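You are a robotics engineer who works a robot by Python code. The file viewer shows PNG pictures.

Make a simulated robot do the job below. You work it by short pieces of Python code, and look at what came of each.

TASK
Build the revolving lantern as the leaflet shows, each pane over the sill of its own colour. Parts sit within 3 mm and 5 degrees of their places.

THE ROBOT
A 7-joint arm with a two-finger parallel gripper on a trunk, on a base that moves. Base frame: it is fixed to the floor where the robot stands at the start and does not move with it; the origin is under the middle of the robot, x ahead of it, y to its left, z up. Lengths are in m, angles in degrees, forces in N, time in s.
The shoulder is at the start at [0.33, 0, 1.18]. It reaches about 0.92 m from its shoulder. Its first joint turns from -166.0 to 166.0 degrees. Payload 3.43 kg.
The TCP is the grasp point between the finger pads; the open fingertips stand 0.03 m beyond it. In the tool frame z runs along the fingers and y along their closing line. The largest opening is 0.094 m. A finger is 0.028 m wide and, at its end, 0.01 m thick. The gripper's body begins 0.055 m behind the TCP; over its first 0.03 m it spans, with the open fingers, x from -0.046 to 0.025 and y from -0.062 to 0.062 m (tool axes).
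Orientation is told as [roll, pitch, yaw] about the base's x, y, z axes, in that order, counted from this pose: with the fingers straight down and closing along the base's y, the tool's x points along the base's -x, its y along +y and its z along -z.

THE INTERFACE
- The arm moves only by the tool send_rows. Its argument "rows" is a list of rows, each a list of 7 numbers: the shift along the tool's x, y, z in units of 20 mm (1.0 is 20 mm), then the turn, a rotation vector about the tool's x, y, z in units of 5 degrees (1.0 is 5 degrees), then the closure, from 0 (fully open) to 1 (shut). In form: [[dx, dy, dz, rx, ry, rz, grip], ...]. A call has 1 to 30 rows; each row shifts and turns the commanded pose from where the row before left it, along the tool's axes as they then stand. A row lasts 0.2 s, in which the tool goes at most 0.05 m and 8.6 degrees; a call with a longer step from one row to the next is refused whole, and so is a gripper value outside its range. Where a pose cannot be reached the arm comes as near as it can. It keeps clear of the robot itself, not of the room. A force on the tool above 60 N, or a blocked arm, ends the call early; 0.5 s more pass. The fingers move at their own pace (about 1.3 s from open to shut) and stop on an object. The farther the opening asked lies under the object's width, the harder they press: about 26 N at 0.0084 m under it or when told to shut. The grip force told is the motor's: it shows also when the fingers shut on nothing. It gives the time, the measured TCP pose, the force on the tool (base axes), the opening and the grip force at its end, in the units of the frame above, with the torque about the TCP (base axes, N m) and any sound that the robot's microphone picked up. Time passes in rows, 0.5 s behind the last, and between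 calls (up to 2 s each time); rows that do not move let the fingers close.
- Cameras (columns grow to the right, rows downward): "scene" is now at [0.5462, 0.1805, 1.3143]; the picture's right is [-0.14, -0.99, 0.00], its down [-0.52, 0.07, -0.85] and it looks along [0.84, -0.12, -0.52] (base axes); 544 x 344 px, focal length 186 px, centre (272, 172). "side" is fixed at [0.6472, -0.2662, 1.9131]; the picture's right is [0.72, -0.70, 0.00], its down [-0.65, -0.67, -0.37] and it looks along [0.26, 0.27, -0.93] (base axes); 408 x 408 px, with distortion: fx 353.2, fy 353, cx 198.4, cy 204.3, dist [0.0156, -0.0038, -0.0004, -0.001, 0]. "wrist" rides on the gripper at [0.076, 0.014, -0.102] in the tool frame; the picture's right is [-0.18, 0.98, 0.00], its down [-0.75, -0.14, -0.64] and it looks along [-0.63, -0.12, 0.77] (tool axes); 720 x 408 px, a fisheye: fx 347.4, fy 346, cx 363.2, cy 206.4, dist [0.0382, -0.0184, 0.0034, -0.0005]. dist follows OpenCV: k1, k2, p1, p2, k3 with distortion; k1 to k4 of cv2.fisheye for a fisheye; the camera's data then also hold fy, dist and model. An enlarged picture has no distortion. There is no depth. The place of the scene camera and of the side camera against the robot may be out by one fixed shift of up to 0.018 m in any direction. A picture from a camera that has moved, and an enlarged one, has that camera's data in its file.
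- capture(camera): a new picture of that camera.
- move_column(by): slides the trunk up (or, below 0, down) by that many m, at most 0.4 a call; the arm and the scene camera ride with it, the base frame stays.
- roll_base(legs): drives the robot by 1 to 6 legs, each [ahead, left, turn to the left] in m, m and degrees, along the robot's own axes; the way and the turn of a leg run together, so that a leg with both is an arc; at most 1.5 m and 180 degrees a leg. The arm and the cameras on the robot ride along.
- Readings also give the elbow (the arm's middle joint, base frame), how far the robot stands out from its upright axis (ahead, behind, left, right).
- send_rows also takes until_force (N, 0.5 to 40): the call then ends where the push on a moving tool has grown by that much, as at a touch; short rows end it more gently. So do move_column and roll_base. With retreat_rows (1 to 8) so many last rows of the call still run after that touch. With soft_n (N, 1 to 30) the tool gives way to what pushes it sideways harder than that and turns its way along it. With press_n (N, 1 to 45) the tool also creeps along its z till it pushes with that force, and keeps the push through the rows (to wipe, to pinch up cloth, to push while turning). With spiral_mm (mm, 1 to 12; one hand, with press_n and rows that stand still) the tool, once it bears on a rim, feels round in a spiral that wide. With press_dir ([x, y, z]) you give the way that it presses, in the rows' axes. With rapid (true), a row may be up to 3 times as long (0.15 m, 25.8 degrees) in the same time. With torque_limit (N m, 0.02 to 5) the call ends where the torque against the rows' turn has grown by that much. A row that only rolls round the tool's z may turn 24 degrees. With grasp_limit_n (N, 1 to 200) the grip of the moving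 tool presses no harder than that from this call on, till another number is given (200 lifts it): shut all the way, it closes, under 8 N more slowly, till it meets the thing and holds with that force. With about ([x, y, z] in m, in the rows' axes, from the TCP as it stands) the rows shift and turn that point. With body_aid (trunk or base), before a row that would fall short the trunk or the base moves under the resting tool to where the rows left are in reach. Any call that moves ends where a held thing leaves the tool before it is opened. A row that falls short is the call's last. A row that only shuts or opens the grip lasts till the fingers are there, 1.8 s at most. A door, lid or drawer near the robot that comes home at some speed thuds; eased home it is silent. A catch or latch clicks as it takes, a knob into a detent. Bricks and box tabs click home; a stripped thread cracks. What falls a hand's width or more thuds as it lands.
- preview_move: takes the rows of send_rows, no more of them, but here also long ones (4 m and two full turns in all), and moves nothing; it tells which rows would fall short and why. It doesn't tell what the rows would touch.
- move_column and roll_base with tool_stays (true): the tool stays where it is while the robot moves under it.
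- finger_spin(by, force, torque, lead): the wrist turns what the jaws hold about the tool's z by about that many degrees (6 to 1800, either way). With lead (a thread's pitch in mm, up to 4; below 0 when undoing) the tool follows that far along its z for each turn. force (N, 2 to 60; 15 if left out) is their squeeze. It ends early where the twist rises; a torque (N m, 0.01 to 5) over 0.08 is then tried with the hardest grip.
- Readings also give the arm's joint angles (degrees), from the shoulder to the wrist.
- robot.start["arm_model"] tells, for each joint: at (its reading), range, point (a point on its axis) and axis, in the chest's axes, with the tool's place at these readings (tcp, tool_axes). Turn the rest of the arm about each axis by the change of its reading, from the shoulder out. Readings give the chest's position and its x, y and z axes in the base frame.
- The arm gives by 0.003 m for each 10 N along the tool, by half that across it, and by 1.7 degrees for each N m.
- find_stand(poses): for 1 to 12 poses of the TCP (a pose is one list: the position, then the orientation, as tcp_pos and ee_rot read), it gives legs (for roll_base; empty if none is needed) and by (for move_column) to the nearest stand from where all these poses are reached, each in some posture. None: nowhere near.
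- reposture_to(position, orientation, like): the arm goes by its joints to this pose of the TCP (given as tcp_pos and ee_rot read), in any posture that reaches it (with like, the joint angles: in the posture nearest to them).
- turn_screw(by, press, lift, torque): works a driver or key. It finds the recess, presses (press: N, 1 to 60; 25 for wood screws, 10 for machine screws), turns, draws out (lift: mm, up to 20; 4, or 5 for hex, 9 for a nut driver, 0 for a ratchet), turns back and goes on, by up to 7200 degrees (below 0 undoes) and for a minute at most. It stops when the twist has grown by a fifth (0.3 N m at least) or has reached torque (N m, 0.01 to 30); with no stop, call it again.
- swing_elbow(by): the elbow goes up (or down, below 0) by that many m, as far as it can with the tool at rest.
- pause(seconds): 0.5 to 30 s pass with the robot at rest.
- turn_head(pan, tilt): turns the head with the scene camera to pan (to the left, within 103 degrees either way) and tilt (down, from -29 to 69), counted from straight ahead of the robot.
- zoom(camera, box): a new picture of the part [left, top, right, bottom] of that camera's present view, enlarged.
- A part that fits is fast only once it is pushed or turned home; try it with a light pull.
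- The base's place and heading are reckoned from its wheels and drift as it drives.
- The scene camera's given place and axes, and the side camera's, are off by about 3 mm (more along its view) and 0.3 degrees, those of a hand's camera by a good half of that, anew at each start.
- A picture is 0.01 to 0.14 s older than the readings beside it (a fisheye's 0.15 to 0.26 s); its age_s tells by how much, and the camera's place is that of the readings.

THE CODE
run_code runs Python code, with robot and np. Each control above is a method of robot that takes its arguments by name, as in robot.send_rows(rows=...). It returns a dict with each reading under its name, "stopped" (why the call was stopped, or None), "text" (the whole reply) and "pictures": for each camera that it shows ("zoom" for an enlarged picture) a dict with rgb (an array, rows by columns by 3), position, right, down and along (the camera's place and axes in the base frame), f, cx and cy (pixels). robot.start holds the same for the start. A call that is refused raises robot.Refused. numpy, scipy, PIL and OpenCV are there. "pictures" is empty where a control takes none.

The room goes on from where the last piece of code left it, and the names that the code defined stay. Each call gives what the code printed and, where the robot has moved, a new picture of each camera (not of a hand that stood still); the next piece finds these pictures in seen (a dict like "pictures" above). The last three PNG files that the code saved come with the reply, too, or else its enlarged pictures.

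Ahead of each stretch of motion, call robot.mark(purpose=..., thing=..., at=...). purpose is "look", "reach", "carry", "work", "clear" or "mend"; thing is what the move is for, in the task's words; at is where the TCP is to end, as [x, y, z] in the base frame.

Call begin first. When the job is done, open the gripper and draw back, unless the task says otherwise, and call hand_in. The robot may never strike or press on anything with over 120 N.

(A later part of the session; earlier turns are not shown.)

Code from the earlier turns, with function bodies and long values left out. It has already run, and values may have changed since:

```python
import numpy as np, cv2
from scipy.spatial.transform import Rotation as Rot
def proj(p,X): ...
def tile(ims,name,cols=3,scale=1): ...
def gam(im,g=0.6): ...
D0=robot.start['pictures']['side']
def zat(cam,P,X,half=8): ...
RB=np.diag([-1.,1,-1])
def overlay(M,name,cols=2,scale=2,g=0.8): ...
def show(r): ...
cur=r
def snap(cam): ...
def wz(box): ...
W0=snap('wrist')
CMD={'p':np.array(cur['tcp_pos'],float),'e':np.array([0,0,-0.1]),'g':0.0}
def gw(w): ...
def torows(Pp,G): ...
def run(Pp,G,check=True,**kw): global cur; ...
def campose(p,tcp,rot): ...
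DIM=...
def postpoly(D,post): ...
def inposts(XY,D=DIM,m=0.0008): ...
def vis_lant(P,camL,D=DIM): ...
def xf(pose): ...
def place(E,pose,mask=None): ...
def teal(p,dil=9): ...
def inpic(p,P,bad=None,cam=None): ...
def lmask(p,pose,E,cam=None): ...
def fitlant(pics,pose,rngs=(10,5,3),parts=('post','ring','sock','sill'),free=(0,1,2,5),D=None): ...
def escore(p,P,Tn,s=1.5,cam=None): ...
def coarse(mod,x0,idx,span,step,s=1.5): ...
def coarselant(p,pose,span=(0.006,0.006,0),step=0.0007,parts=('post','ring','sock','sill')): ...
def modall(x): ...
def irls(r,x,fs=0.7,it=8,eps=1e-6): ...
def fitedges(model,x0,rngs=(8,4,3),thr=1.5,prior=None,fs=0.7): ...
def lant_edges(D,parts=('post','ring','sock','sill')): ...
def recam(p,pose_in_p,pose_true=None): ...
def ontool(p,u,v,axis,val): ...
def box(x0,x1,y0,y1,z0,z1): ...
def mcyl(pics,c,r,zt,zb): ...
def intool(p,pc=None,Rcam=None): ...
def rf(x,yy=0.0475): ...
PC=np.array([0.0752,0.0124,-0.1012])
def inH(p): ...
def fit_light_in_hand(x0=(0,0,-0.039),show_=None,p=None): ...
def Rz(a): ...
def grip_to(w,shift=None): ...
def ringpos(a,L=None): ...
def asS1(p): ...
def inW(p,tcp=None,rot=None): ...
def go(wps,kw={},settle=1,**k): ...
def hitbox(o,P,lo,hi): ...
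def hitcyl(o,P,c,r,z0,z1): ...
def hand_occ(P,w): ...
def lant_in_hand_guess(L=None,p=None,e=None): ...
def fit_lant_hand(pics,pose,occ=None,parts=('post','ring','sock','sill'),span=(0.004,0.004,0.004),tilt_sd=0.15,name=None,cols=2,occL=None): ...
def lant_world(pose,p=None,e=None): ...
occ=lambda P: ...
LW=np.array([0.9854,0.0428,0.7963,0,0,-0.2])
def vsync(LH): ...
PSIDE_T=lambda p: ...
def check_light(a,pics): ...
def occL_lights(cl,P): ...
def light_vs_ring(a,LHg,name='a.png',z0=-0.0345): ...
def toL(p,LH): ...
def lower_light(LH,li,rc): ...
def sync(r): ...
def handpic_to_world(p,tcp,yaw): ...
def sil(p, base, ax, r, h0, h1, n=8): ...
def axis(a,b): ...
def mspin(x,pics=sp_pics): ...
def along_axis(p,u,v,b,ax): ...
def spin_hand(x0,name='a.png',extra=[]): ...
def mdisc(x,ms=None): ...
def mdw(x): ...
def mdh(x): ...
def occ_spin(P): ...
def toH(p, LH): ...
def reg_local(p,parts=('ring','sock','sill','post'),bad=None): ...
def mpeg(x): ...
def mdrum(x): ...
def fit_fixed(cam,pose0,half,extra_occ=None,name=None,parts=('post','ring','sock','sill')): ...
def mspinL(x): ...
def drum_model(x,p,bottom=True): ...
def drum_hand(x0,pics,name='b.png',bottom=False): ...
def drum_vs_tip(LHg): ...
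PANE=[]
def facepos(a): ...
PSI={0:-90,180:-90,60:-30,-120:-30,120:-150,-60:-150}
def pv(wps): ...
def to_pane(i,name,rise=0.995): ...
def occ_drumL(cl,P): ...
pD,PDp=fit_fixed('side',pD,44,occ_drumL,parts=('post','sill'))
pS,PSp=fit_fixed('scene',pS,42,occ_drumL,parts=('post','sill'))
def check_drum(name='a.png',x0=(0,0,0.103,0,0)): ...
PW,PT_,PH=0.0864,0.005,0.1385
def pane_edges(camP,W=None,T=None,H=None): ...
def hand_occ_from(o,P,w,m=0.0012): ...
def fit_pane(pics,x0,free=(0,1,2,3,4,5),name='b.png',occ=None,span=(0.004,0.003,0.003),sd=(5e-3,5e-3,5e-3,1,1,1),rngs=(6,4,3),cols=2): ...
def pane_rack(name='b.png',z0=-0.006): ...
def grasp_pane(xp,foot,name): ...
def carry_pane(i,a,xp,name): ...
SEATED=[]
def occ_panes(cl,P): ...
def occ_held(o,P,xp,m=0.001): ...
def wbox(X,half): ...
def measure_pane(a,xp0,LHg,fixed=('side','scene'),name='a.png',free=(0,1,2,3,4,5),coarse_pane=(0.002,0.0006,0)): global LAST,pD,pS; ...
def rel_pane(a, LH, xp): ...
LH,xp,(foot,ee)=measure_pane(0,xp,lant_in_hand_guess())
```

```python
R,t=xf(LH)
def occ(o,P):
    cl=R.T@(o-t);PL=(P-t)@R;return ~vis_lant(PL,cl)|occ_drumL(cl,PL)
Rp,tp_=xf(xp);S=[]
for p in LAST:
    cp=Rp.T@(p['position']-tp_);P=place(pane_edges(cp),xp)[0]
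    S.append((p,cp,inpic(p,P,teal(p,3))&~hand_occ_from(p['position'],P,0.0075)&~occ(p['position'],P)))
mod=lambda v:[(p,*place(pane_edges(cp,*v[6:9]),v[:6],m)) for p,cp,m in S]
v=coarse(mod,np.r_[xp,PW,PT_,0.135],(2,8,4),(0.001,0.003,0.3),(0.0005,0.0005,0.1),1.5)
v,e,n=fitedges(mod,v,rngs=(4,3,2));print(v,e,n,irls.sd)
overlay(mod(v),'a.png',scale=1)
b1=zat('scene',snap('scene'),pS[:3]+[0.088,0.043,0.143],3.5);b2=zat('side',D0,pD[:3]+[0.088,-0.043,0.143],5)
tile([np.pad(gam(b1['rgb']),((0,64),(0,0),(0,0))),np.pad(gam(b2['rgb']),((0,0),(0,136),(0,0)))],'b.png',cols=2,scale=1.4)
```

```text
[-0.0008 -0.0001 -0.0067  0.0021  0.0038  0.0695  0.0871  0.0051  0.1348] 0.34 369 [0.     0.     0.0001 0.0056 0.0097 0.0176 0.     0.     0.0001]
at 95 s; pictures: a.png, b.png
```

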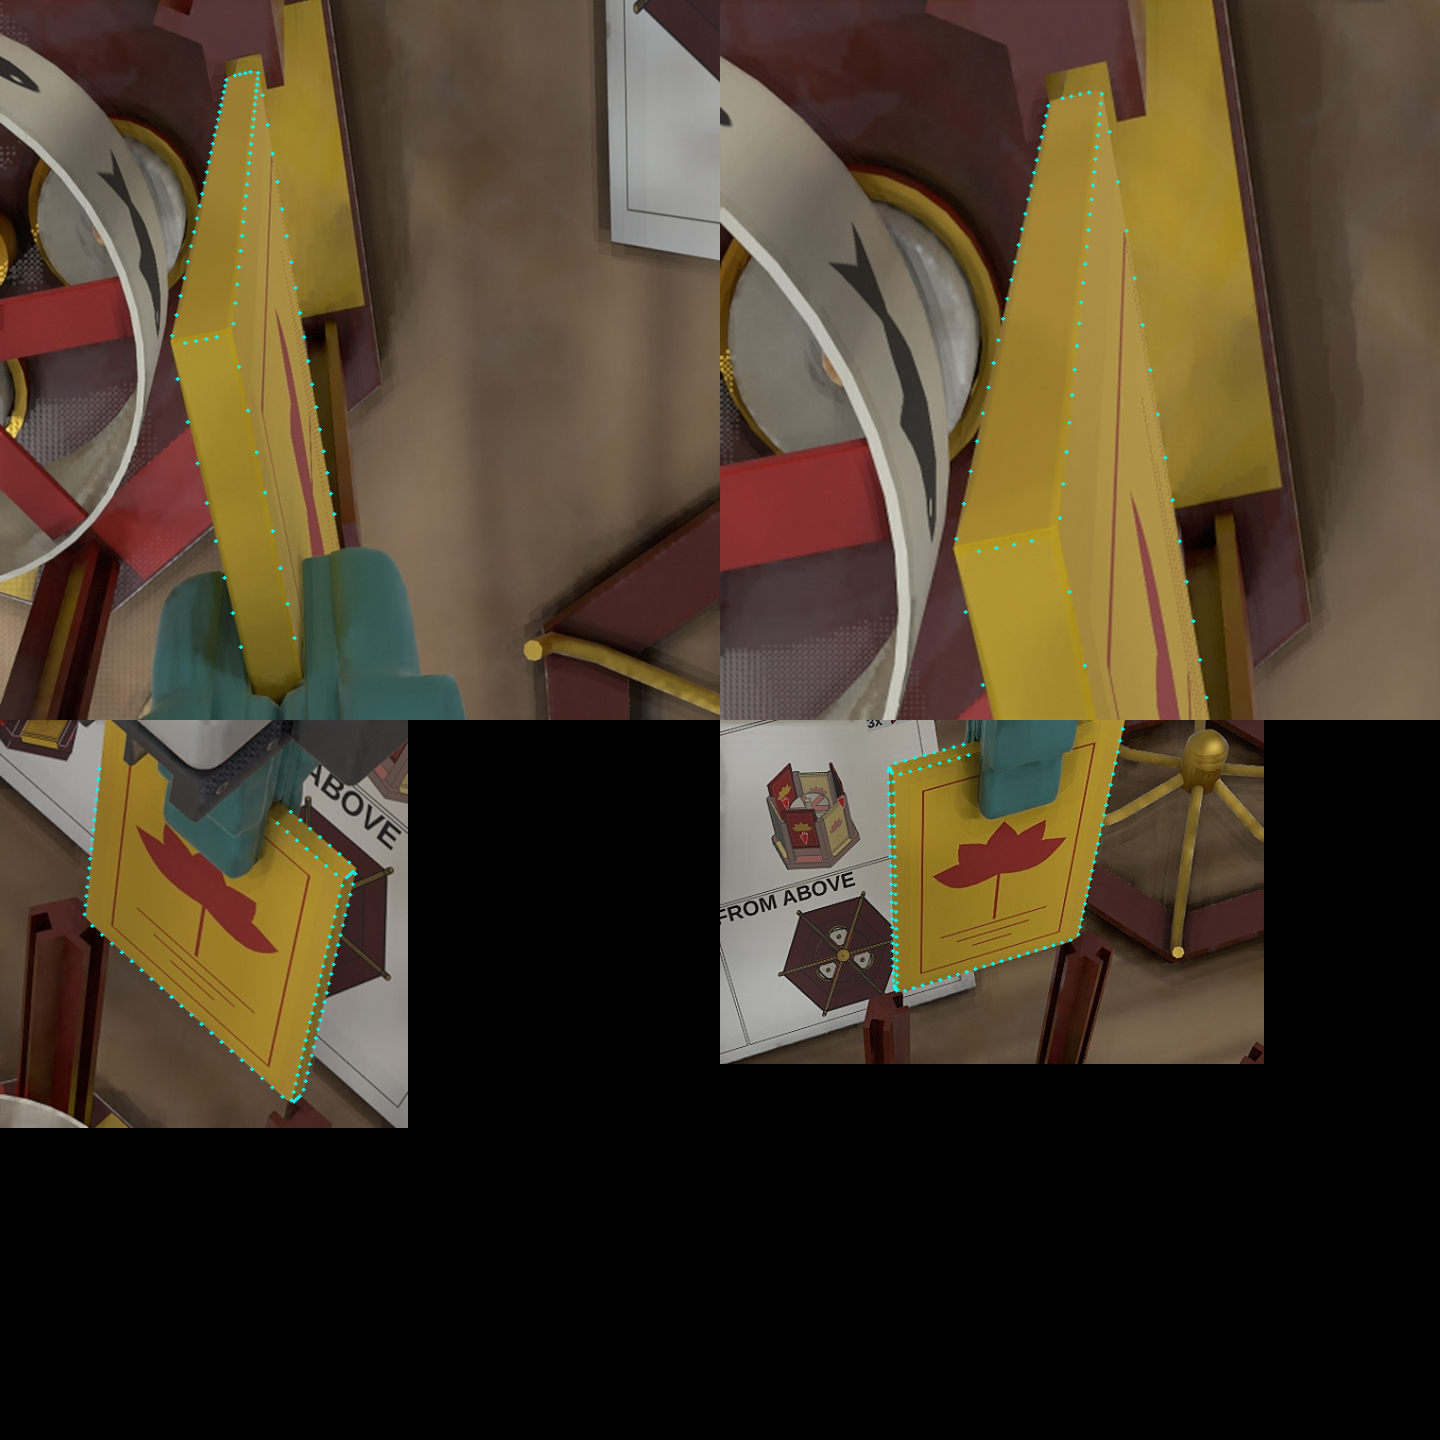

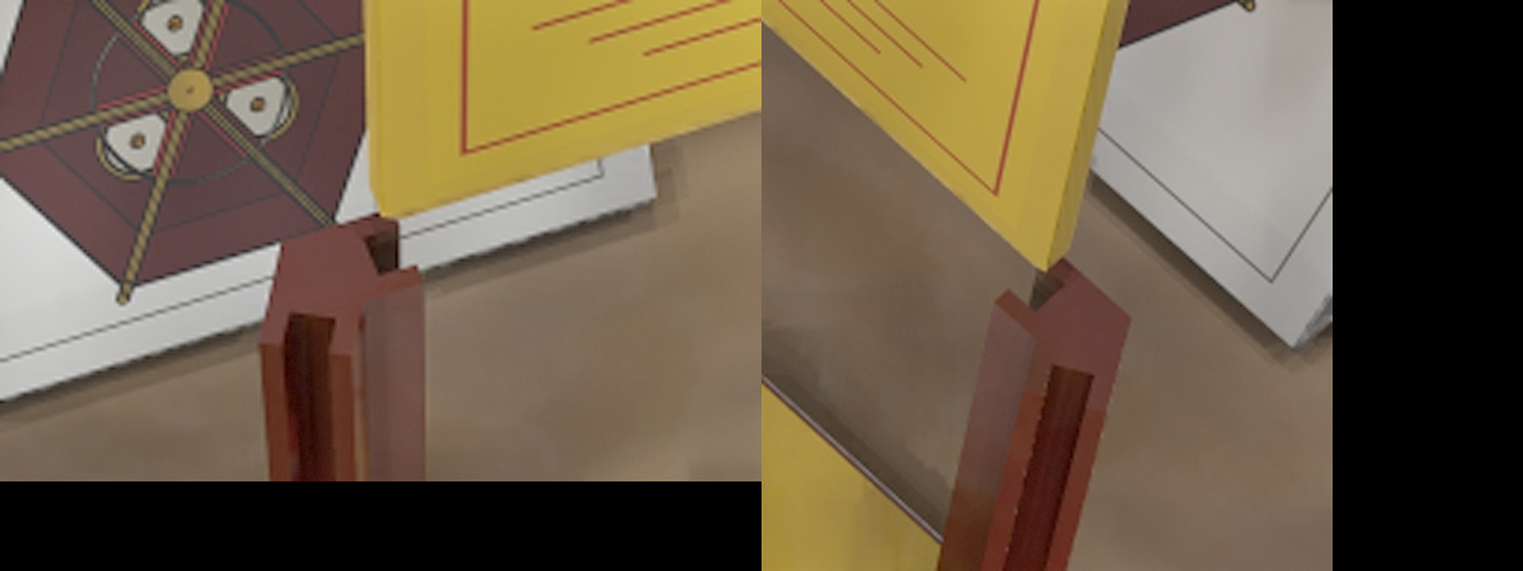

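```python
PW,PT_,PH=0.0870,0.00505,0.1348
xp=v[:6].copy()
def rel_pane(a,LH,xp):
    R,t=xf(LH);Rp,tp_=xf(xp);Rf=R@Rz(PSI[a]);c=R@(Rz(a)@[DIM['a'],0,DIM['H']])+t
    foot=Rf.T@(Rp@[0,0,-0.138]+tp_-c);e=Rot.from_matrix(Rf.T@Rp).as_euler('xyz',degrees=True)
    print('foot vs groove mouth (mm)',np.round(foot*1000,2),'lean/yaw',np.round(e,2));return foot,e
def slide_pane(a,LH,xp,to=-0.143,force=5,fix=True):
    foot,e=rel_pane(a,LH,xp);vsync(LH)
    Rh=Rot.from_euler('xyz',CMD['e'],degrees=True).as_matrix();R,t=xf(LH);Rf=R@Rz(PSI[a]);Rp,tp_=xf(xp)
    # hand pose (in the present hand frame) that puts the pane square over the groove, at the same height
    dR=Rf@Rp.T if fix else np.eye(3)
    f0=Rp@[0,0,-0.138]+tp_;f1=f0-Rf@[foot[0],foot[1],0]*fix
    dp=f1-dR@f0;down=-(Rh@Rf)[:,2]
    e1=Rot.from_matrix(Rh@dR).as_euler('xyz',degrees=True);e1[2]+=360*np.round((CMD['e'][2]-e1[2])/360)
    D=foot[2]-to;zs=[0.001];
    while zs[-1]<D:
        z=zs[-1];h=foot[2]-z;zs.append(min(D,z+(0.003 if h>-0.008 or h<-0.132 else 0.0075)))
    if foot[2]<0: zs[0]=0.0003
    Pp=np.array([np.r_[CMD['p']+Rh@dp+down*z,e1] for z in zs]+[np.r_[CMD['p']+Rh@dp+down*D,e1]])
    print('shift mm',np.round(dp*1000,2),'rows',len(Pp))
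    return run(Pp,np.ones(len(Pp)),until_force=force)
r=slide_pane(0,LH,xp)
```

```text
foot vs groove mouth (mm) [0.17 0.05 7.92] lean/yaw [ 0.05  0.19 -0.18]
hand by vision [1.0736 0.042  1.0886] [  0.0501   0.1894 -90.449 ]
shift mm [-0.65  0.08  0.  ] rows 27
stop: stopped in row 26: the force on the tool changed by as much as was asked; the commanded pose now lies on the row's line, as far along as the tool got | t 102.4 tcp [1.072, 0.042, 0.9437] [-0.1, -0.1, -89.8] F [-1.1, -1.2, 1.6] M [0.02, 0.0, 0.05] w 0.0039 gf 25.6
   q [-56.5, 71.0, 96.1, 93.3, -70.8, -85.3, 51.1] elbow [0.8363, 0.2689, 1.1859] chest [0.6113, -0.001, 1.3115] base [0.2823, -0.002, 0.1]
   > joints allow a turn about the tool's z of: [120.0, -240.0]
   > stopped in row 26: the force on the tool changed by as much as was asked; the commanded pose now lies on the row's line, as far along as the tool got
   rows 27 err mm [-1.6 -0.1  6. ]
at 102 s; pictures: scene, wrist, side
```

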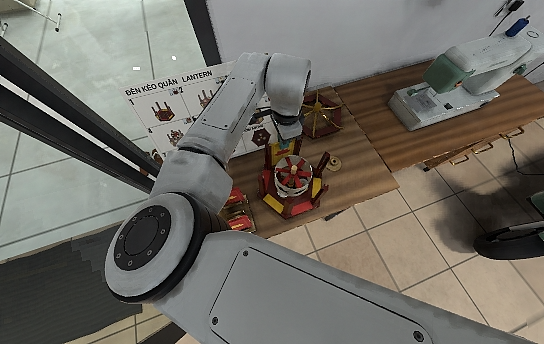

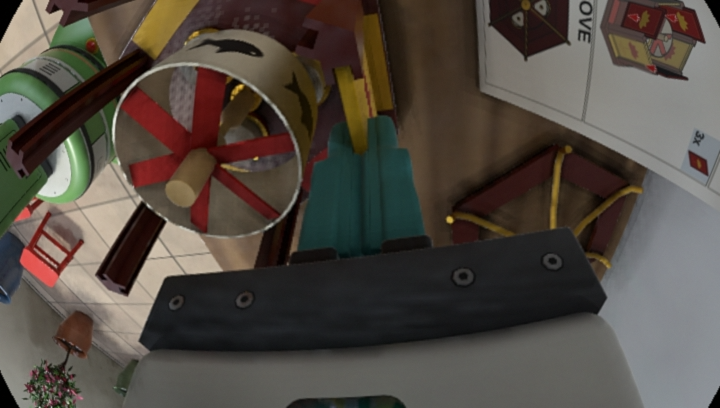

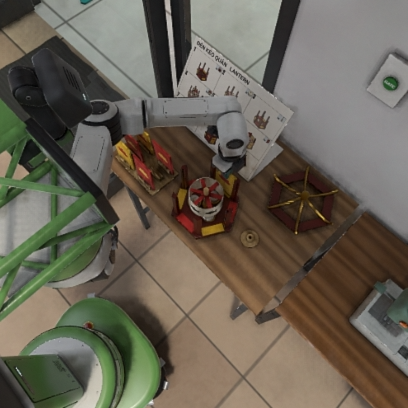

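```python
def seated_check(a,xp,name='c.png'):
    Rf=Rz(-PSI[a]);g=np.r_[xp[:3]-Rf@(Rz(a)@[DIM['a'],0,0.138]),0,0,-PSI[a]]
    g[2]+=0 
    Wl=[inH(wz([0,0,408,408])),inH(wz([270,0,410,140]))]
    LH=fit_lant_hand(Wl,g,lambda P:occ_held(RB@PC,P,xp),occL=lambda cl,P:occ_drumL(cl,P)|occ_panes(cl,P),parts=('post','sill'),name=name,span=(0.002,0.002,0.004))
    R,t=xf(LH)
    def occ(o,P):
        cl=R.T@(o-t);PL=(P-t)@R;return ~vis_lant(PL,cl)|occ_drumL(cl,PL)|(P[:,2]<xp[2]-0.001)
    x2=fit_pane([inH(wz([310,50,410,150]))],xp,free=(0,1),occ=occ,span=None,name=None,rngs=(6,4))
    rel_pane(a,LH,xp);return LH
LH=seated_check(0,xp)
```

```text
lantern in hand [-0.0013 -0.0877 -0.1453  0.2447 -0.1995 89.8336] res 0.22 201 sd [0.03 0.05 0.03 0.01 0.02 0.01]
pane in hand [-0.0008 -0.0001 -0.0067  0.0021  0.0038  0.0695] res 0.35 14 sd [2.65 0.01]
foot vs groove mouth (mm) [   0.18   -0.3  -139.46] lean/yaw [-0.2  -0.24  0.24]
at 102 s; pictures: c.png
```

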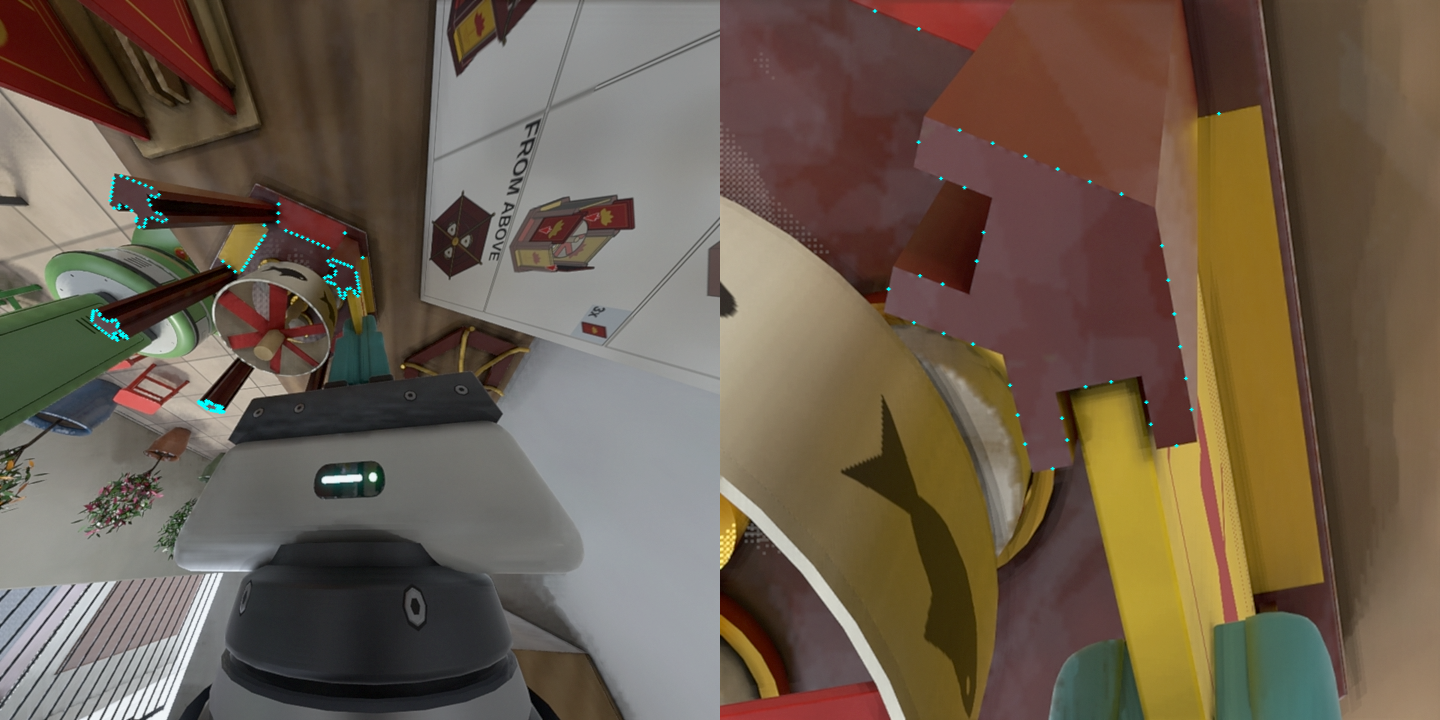

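```python
SLOTX=[0.9070,0.9470,0.9870,0.9049,0.9449,0.9849]
def release_pane(a,LH,name):
    vsync(LH);robot.mark(purpose='clear',thing=name,at=CMD['p'].tolist())
    r=grip_to(0.02);SEATED.append(a);return r
def to_pane(i,name,rise=0.992):
    g=np.array([SLOTX[i],PANE[i][1],0.928]);p0=CMD['p'].copy();psi=-91.15
    robot.mark(purpose='reach',thing=name,at=g.tolist())
    return go([[p0[0],p0[1],rise,CMD['e'][2]],[g[0],g[1],rise,psi],[*g,psi]],blend=[0.02,0.025],settle=2)
r=release_pane(0,LH,'first yellow pane')
r=to_pane(0,'second yellow pane')
xp,foot=pane_rack()
```

```text
hand by vision [1.0731 0.0415 0.9416] [ -0.2003  -0.2441 -90.0336]
stop: None | t 103.1 tcp [1.0724, 0.0406, 0.9431] [-0.2, -0.1, -89.8] F [-0.4, 0.5, -0.7] M [0.01, 0.0, 0.02] w 0.0199 gf 0.0
   q [-56.4, 71.0, 96.1, 93.3, -70.7, -85.3, 51.0] elbow [0.8384, 0.2674, 1.1868] chest [0.6113, -0.001, 1.3115] base [0.2823, -0.002, 0.1]
   > mean force: [0.08, -0.23, 0.89]
   > joints allow a turn about the tool's z of: [120.0, -240.0]
   rows 1 err mm [-0.7 -0.9  1.5]
stop: None | t 106.8 tcp [0.9049, 0.3614, 0.9306] [0.2, 0.2, -90.8] F [0.2, 0.1, 0.0] M [-0.01, 0.0, -0.01] w 0.0199 gf 0.1
   q [-100.9, 74.3, 100.9, 91.6, -73.5, -79.7, 97.1] elbow [0.5808, 0.353, 1.2042] chest [0.6108, -0.0011, 1.3091] base [0.2822, -0.002, 0.1]
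   > mean force: [-0.3, 0.09, 0.23]
   > joints allow a turn about the tool's z of: [70.0, -290.0]
   rows 18 err mm [-2.1 -1.1  2.6]
pane in hand [ 0.0011 -0.0002 -0.0071 -2.1096 -0.0013 -0.3376] res 0.14 165 sd [0.03 0.01 0.09 0.   0.01 0.01]
foot [ 0.0011 -0.0052 -0.1418]
at 107 s; pictures: scene, wrist, side, b.png
```

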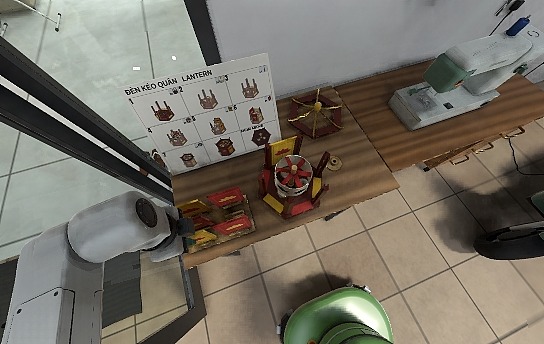

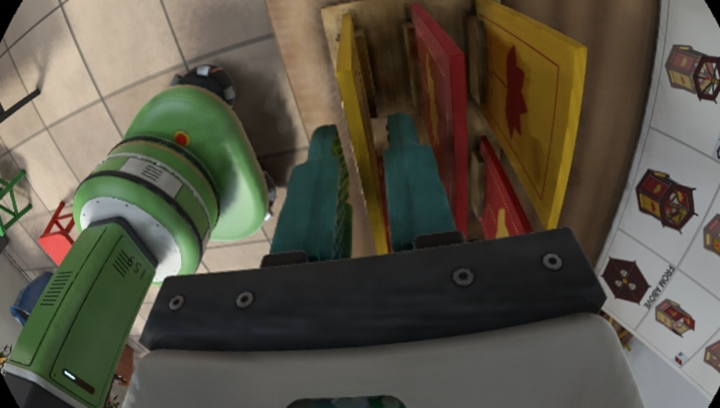

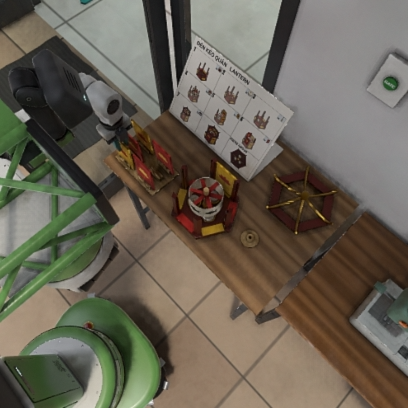

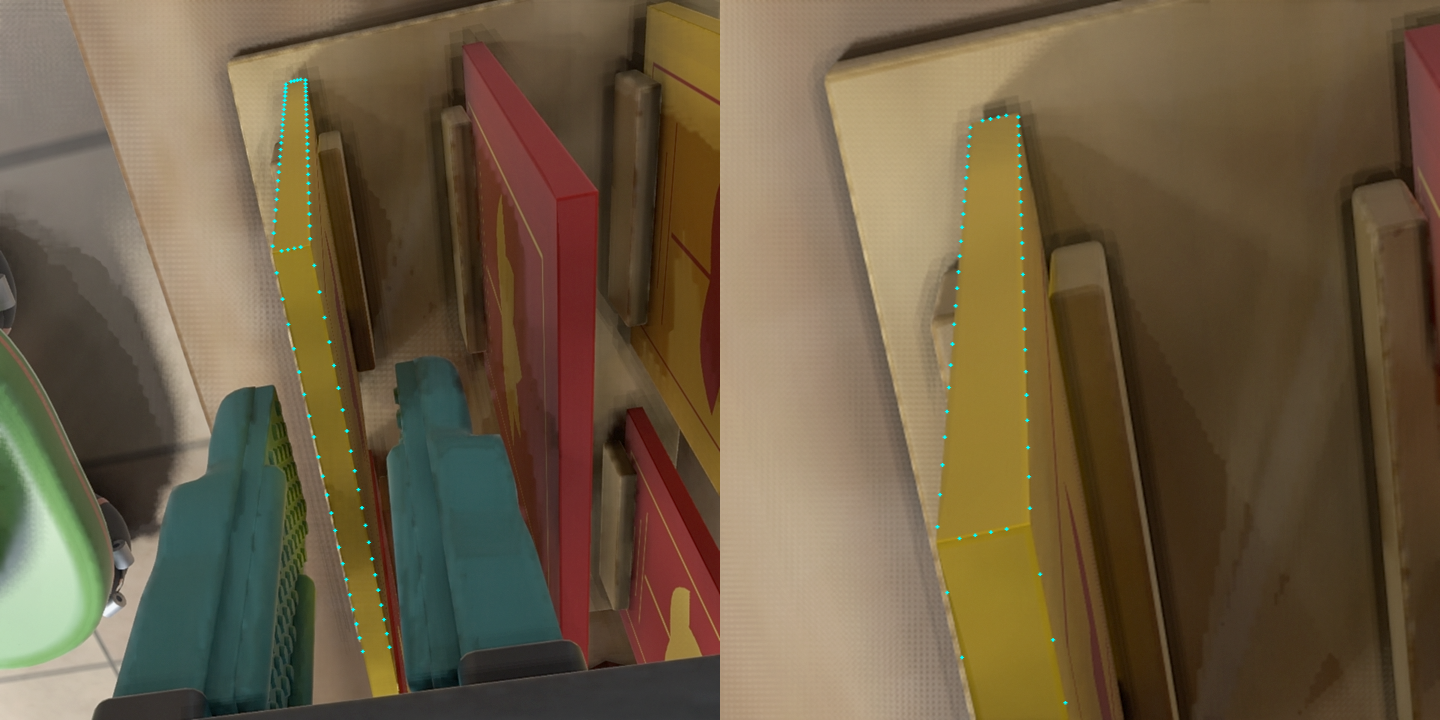

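```python
SLOTX=[0.9026,0.9476,0.9926,0.9000,0.9450,0.9900]
def carry_pane(i,a,xp,name):
    slot=np.array([SLOTX[i],PANE[i][1],0.922])
    CMD['p']=slot-Rz(CMD['e'][2])@xp[:3]
    psi=PSI[a]+LW[5];f=facepos(a)+[0,0,0.14+0.005+0.138]-Rz(psi)@xp[:3];p0=CMD['p'].copy()
    robot.mark(purpose='carry',thing=name,at=(f-[0,0,0.145]).tolist())
    return go([[p0[0],p0[1],1.10,CMD['e'][2]],[f[0],f[1],1.10,psi],[*f,psi]],blend=[0.02,0.012],v=0.034,acc=0.008,settle=2)
r=grasp_pane(xp,foot,'second yellow pane')
xp,foot=pane_rack()
assert 0.002<cur['grip_width']<0.006 and abs(xp[1])<0.001
r=carry_pane(0,-120,xp,'second yellow pane')
```

```text
stop: None | t 107.9 tcp [0.9009, 0.3609, 0.9306] [0.3, 0.2, -91.4] F [-0.5, -0.1, 4.2] M [-0.01, 0.02, -0.01] w 0.0037 gf 26.1
   q [-101.8, 74.4, 101.1, 92.6, -73.5, -79.7, 97.5] elbow [0.5736, 0.3559, 1.2015] chest [0.6107, -0.0012, 1.3092] base [0.2822, -0.002, 0.1]
   > joints allow a turn about the tool's z of: [70.0, -290.0]
   rows 2 err mm [-1.2 -0.6  2.6]
pane in hand [-0.0001  0.0002 -0.0067 -0.0388  0.0047  0.4773] res 0.21 141 sd [0.03 0.04 0.11 0.01 0.01 0.05]
foot [-0.0001  0.0002 -0.1415]
stop: None | t 112.8 tcp [0.9399, -0.0344, 1.0861] [0.2, 0.2, -30.2] F [-0.2, -0.1, 0.2] M [-0.01, -0.04, 0.01] w 0.0041 gf 25.8
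   q [-55.7, 81.7, 88.3, 125.5, -84.2, -96.5, -39.2] elbow [0.8484, 0.2793, 1.2583] chest [0.6116, -0.0013, 1.3123] base [0.2823, -0.0021, 0.1]
   > mean force: [-0.01, 0.42, -0.09]
   > joints allow a turn about the tool's z of: [30.0, -130.0]
   rows 24 err mm [-1.2 -0.9  0.1]
at 113 s; pictures: scene, wrist, side, b.png
```

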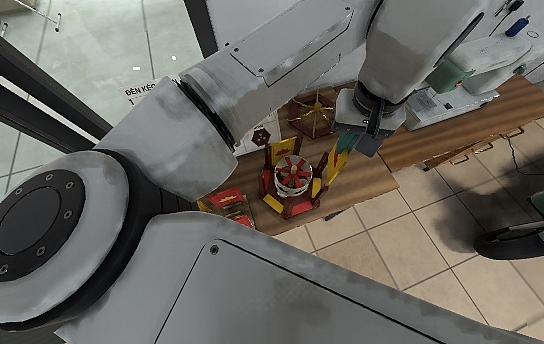

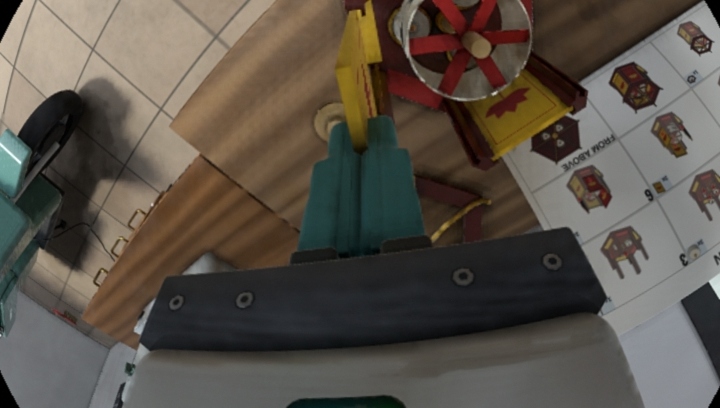

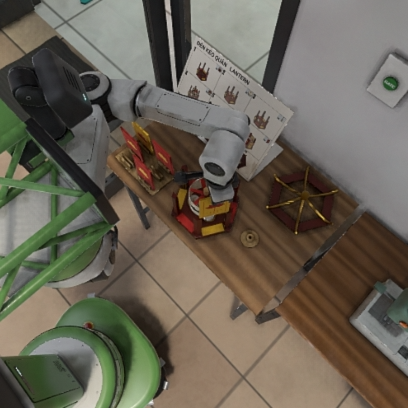

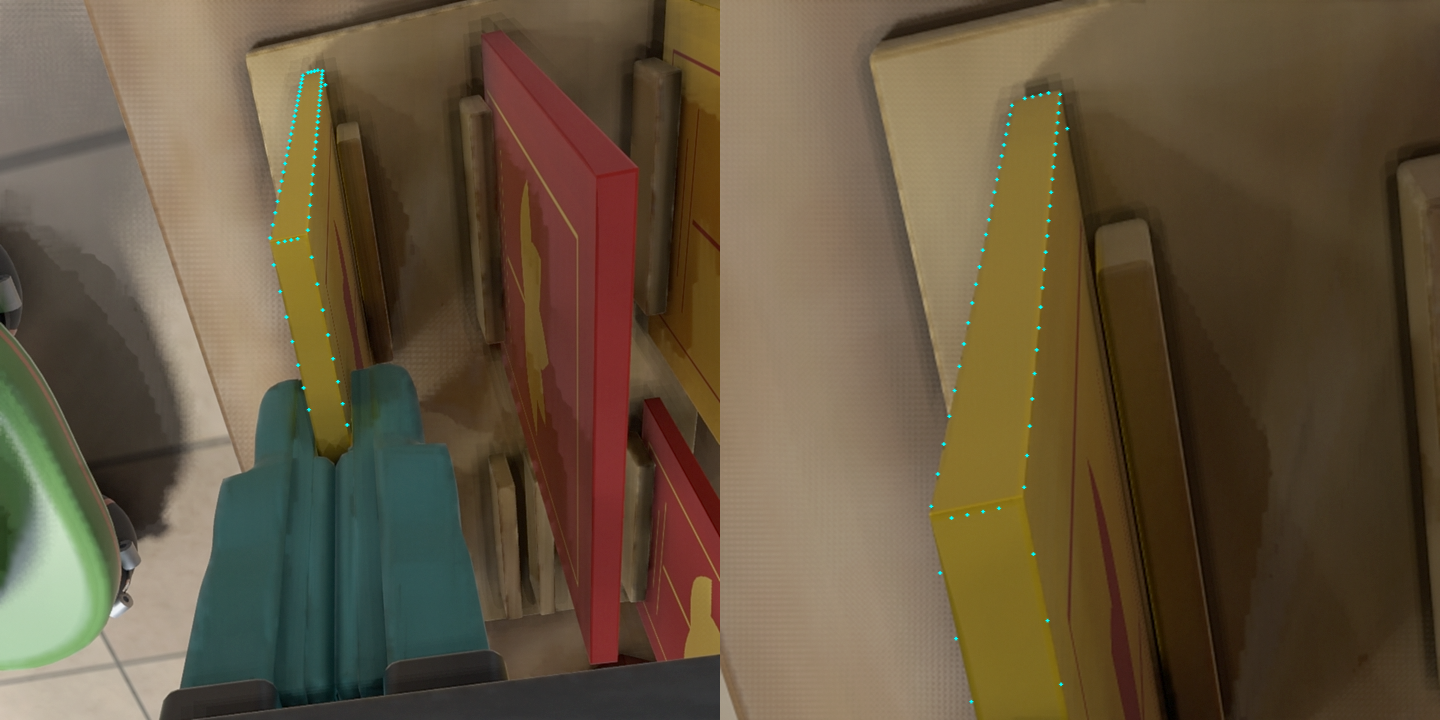

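```python
xp[1]=-0.0001;xp[3]=0;xp[5]=0.1
LH,xp,(foot,ee)=measure_pane(-120,xp,lant_in_hand_guess())
```

```text
lantern in hand [ 0.0017  0.0892 -0.2882 -0.201   0.0256 30.1369] res 0.15 156 sd [0.02 0.01 0.03 0.01 0.01 0.01]
side [ 0.9734  0.0343  0.7925 -0.104   0.1013  0.1228] 0.07 104
scene [ 0.975   0.0333  0.7919 -0.1496  0.0864 -0.009 ] 0.09 212
pane in hand [-0.0004  0.0001 -0.0053 -0.0693 -0.0614  0.0605] res 0.49 329 sd [0.03 0.02 0.09 0.01 0.01 0.03]
foot vs groove mouth (mm) [-2.01 -1.71  4.74] lean/yaw [ 0.12  0.02 -0.08]
at 113 s; pictures: c.png, a.png
```

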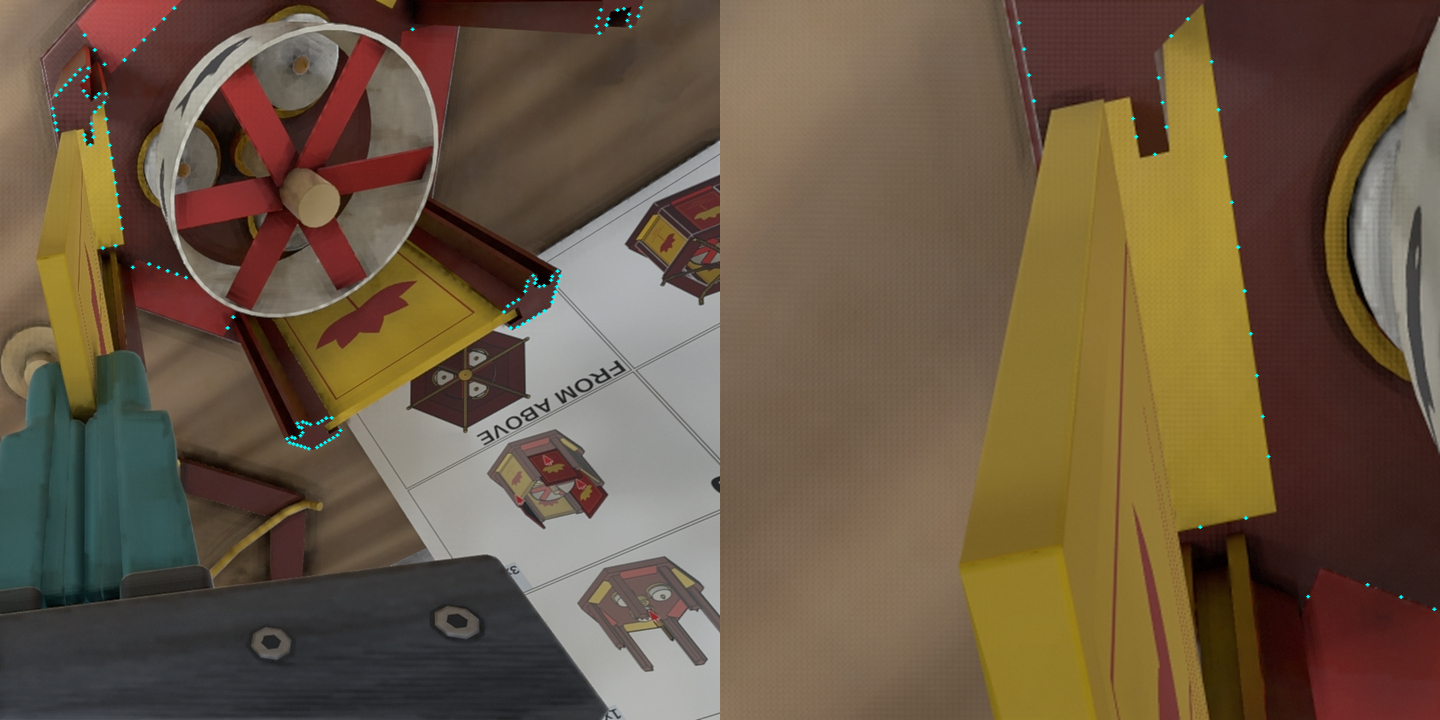

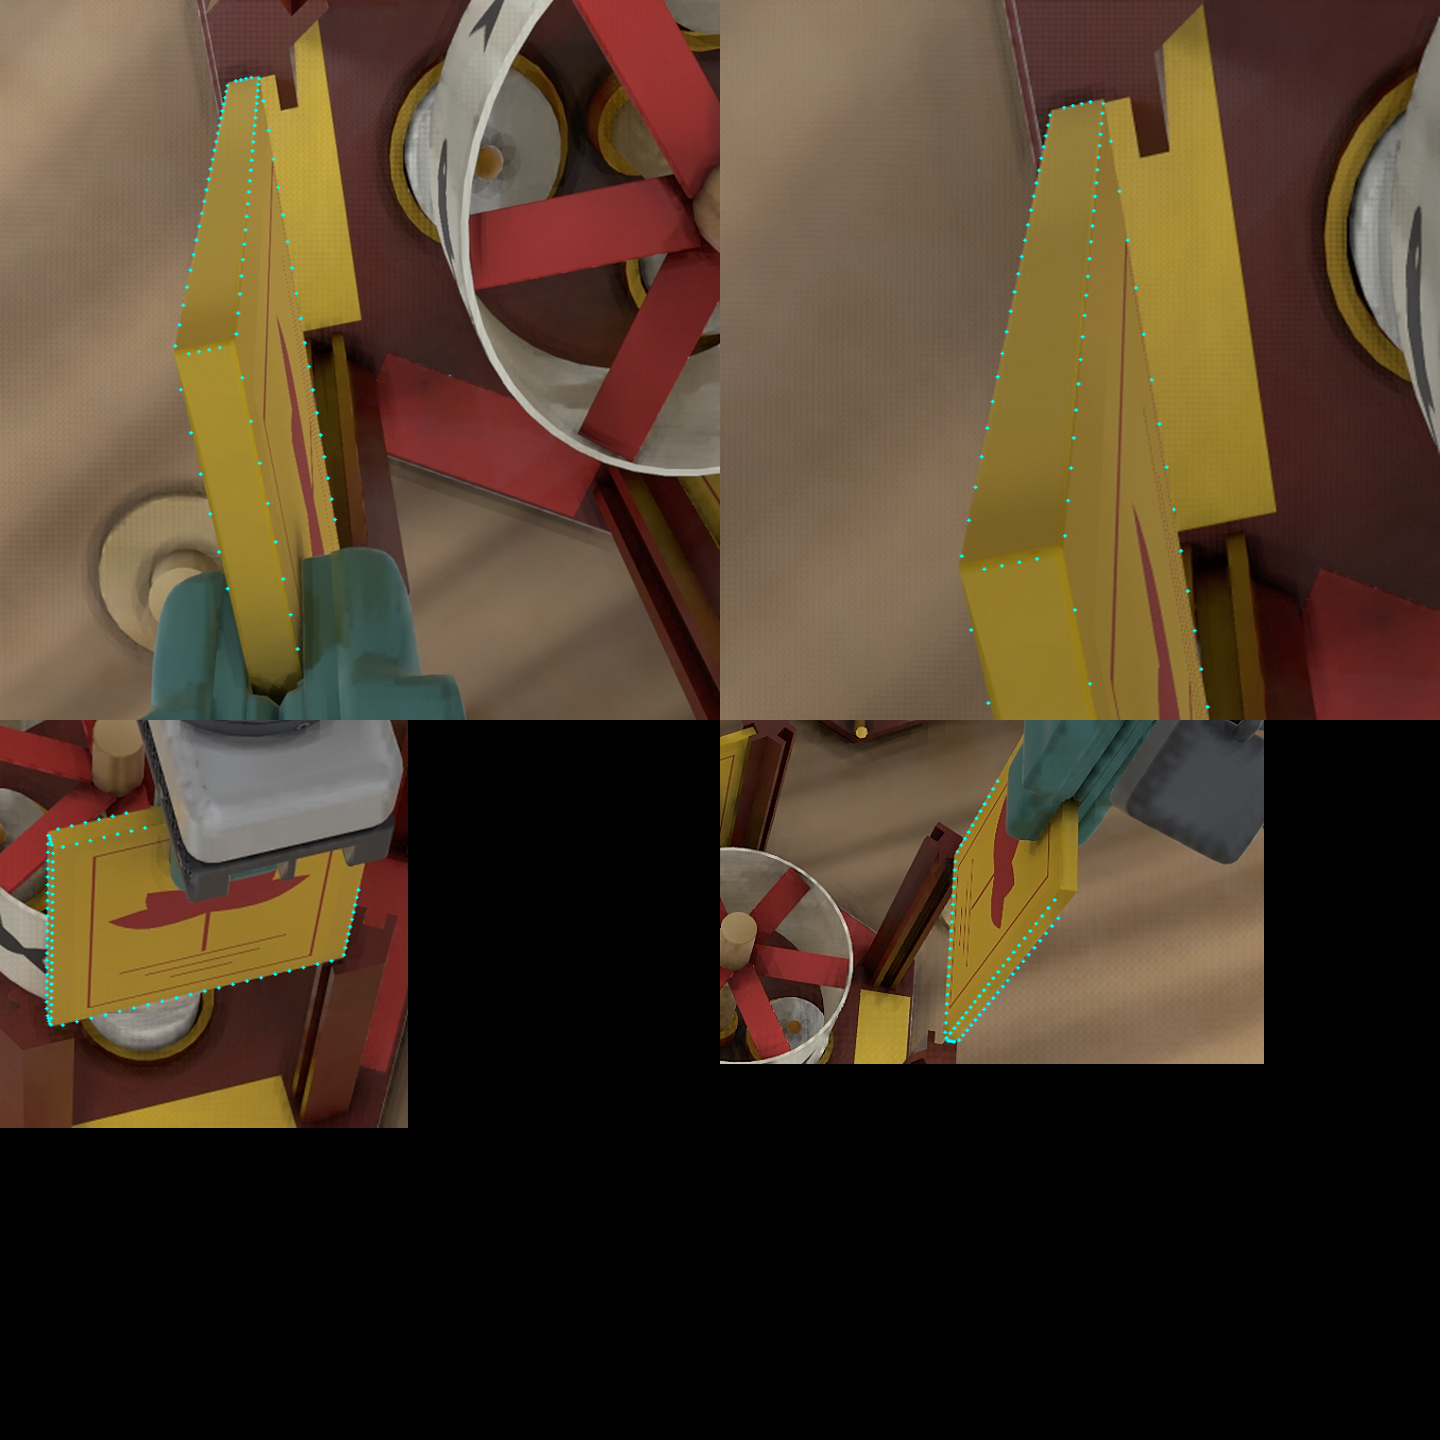

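```python
LW[5]=-0.09
r=slide_pane(-120,LH,xp)
def seated_check(a,xp,name='c.png'):
    Rf=Rz(-PSI[a]);g=np.r_[xp[:3]-Rf@(Rz(a)@[DIM['a'],0,0.138]),0,0,-PSI[a]]
    g[2]-=cur['tcp_pos'][2]-0.002-(LW[2]+0.138-xp[2])
    Wl=[wbox(g[:3]+[0,0,0.11],190),inH(wz([270,0,410,140]))]
    LH=fit_lant_hand(Wl,g,lambda P:occ_held(RB@PC,P,xp),occL=lambda cl,P:occ_drumL(cl,P)|occ_panes(cl,P),parts=('post','sill'),name=name,span=(0.002,0.002,0.004))
    return LH,rel_pane(a,LH,xp)
LH,(foot,ee)=seated_check(-120,xp)
```

```text
foot vs groove mouth (mm) [-2.01 -1.71  4.74] lean/yaw [ 0.12  0.02 -0.08]
hand by vision [ 0.939  -0.0334  1.0845] [  0.1867   0.0788 -30.2268]
shift mm [ 1.96  2.01 -0.  ] rows 26
stop: stopped in row 25: the force on the tool changed by as much as was asked; the commanded pose now lies on the row's line, as far along as the tool got | t 120.0 tcp [0.9431, -0.0346, 0.9428] [0.2, 0.2, -30.2] F [-0.5, 0.8, 1.4] M [-0.01, 0.0, -0.01] w 0.0041 gf 26.3
   q [-57.7, 71.1, 105.1, 118.9, -66.1, -86.9, -34.3] elbow [0.8297, 0.2735, 1.1848] chest [0.6115, -0.0013, 1.3128] base [0.2822, -0.0021, 0.1]
   > joints allow a turn about the tool's z of: [110.0, -150.0]
   > stopped in row 25: the force on the tool changed by as much as was asked; the commanded pose now lies on the row's line, as far along as the tool got
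   rows 26 err mm [ 1.5 -1.4  6.1]
lantern in hand [-0.0011  0.0878 -0.1451 -0.1785  0.0512 30.1744] res 0.19 193 sd [0.03 0.01 0.02 0.01 0.01 0.01]
foot vs groove mouth (mm) [   0.6     0.14 -138.35] lean/yaw [ 0.11 -0.02 -0.11]
at 120 s; pictures: scene, wrist, side, c.png
```

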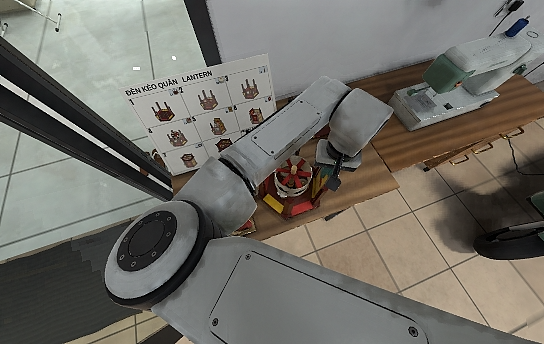

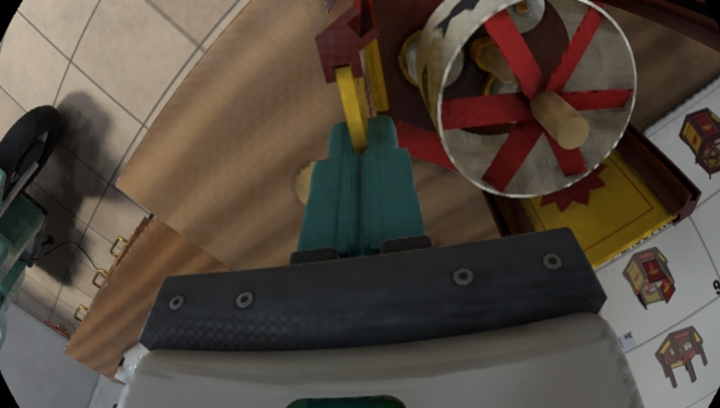

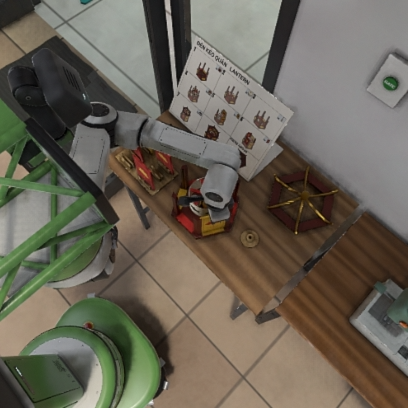

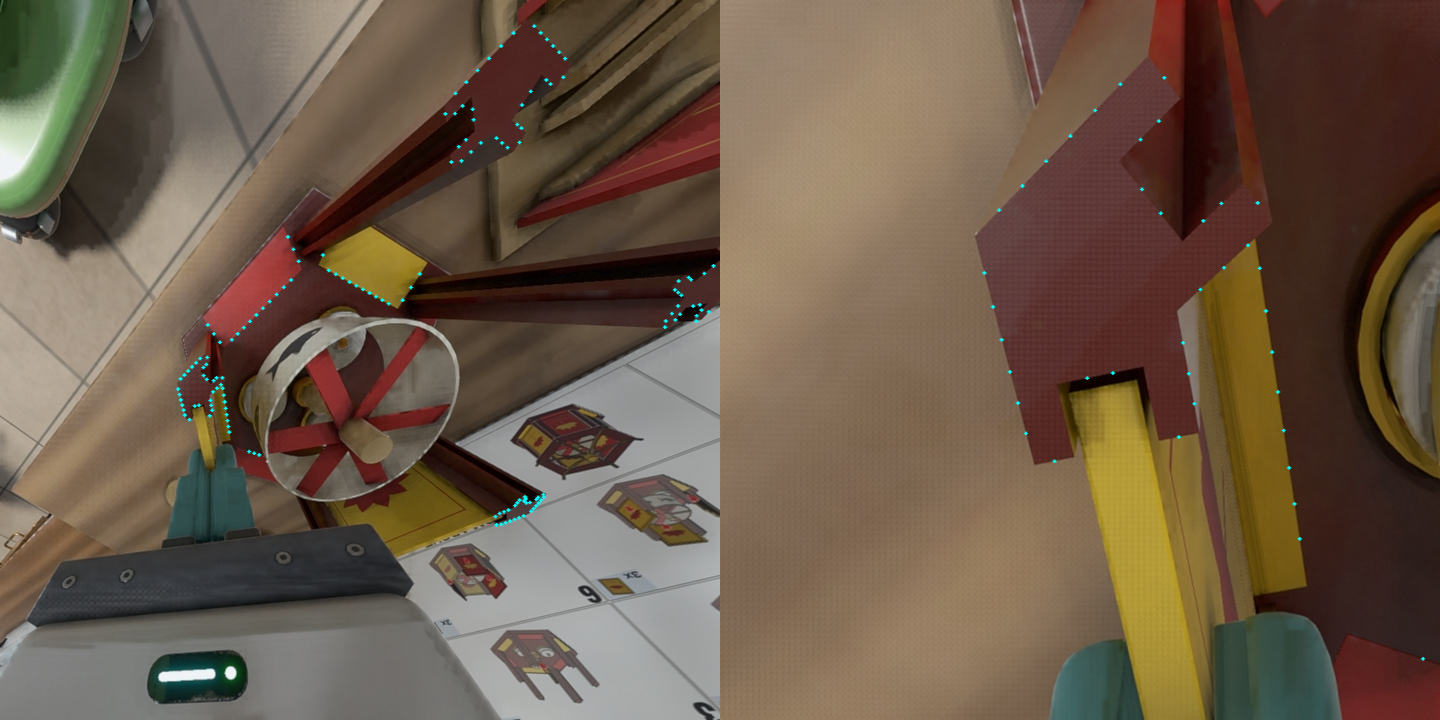

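```python
def release_pane(a,LH,name):
    vsync(LH);robot.mark(purpose='clear',thing=name,at=CMD['p'].tolist())
    r=grip_to(0.024);SEATED.append(a);return r
def pane_rack(name='b.png',z0=-0.0065,yt=0,span=(0.004,0.005,0.005)):
    wp=[inH(wz([240,0,500,260])),inH(wz([310,0,410,100]))]
    occ=lambda o,P:((P[:,2]<-0.122)&(P[:,0]>-0.04))|((P[:,0]>0.04)&(P[:,2]<-0.02))
    x0=np.array([0,yt,z0,0,0,0]);E=pane_edges(RB@PC-x0[:3]);P=place(E,x0)[0]
    ms=[inpic(p,P,teal(p,3))&~hand_occ_from(p['position'],P,max(cur['grip_width'],0.0075))&~occ(None,P) for p in wp]
    f=lambda v:np.array([v[0],v[1],v[3],np.degrees((v[2]-v[1])/PH),0,v[4]])
    mod=lambda v:[(p,*place(E,f(v),m)) for p,m in zip(wp,ms)]
    v=coarse(lambda v:mod(v)[:1],[0,yt,0,z0,0],(0,1,2),span,(0.001,0.0005,0.0005),2)
    v=coarse(mod,v,(0,1,2,4),(0.0015,0.0005,0.0008,0.6),(0.0003,0.00025,0.0004,0.3),2)
    x=fit_pane(wp,f(v),occ=occ,span=None,sd=(5e-3,5e-3,1e-3,1,0.02,1),name=name,rngs=(5,4,3))
    R,t=xf(x);b=R@[0,0,-PH]+t;print('foot',b);return x,b
r=release_pane(-120,LH,'second yellow pane')
r=to_pane(2,'third yellow pane')
xp,foot=pane_rack(yt=PANE[2][0]-SLOTX[2])
```

```text
hand by vision [ 0.9421 -0.0336  0.9414] [  0.1801   0.0454 -30.2645]
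stop: None | t 121.0 tcp [0.9411, -0.0348, 0.941] [0.2, 0.2, -30.2] F [-0.1, -0.2, -0.3] M [0.0, -0.01, 0.03] w 0.0238 gf 0.1
   q [-57.8, 71.0, 105.2, 119.0, -66.0, -86.9, -34.3] elbow [0.826, 0.275, 1.1848] chest [0.6116, -0.0013, 1.3128] base [0.2823, -0.002, 0.1]
   > mean force: [0.04, -0.18, 0.64]
   > joints allow a turn about the tool's z of: [110.0, -150.0]
   rows 1 err mm [-1.  -1.2 -0.4]
stop: None | t 124.6 tcp [0.9923, 0.3586, 0.9308] [-0.1, 0.3, -91.1] F [0.3, -0.6, -0.2] M [0.0, -0.01, -0.01] w 0.0238 gf 0.0
   q [-86.0, 77.6, 102.6, 77.7, -80.0, -75.3, 96.5] elbow [0.6746, 0.3558, 1.2265] chest [0.6106, -0.0017, 1.3143] base [0.2822, -0.002, 0.1]
   > mean force: [-0.07, -0.31, 0.37]
   > joints allow a turn about the tool's z of: [70.0, -290.0]
   rows 18 err mm [-0.3 -1.9  2.8]
pane in hand [-0.0002 -0.0053 -0.0063  1.8909 -0.2217 -0.1441] res 0.16 164 sd [0.04 0.03 0.15 0.01 0.01 0.01]
foot [ 0.0003 -0.0009 -0.1411]
at 125 s; pictures: scene, wrist, side, b.png
```

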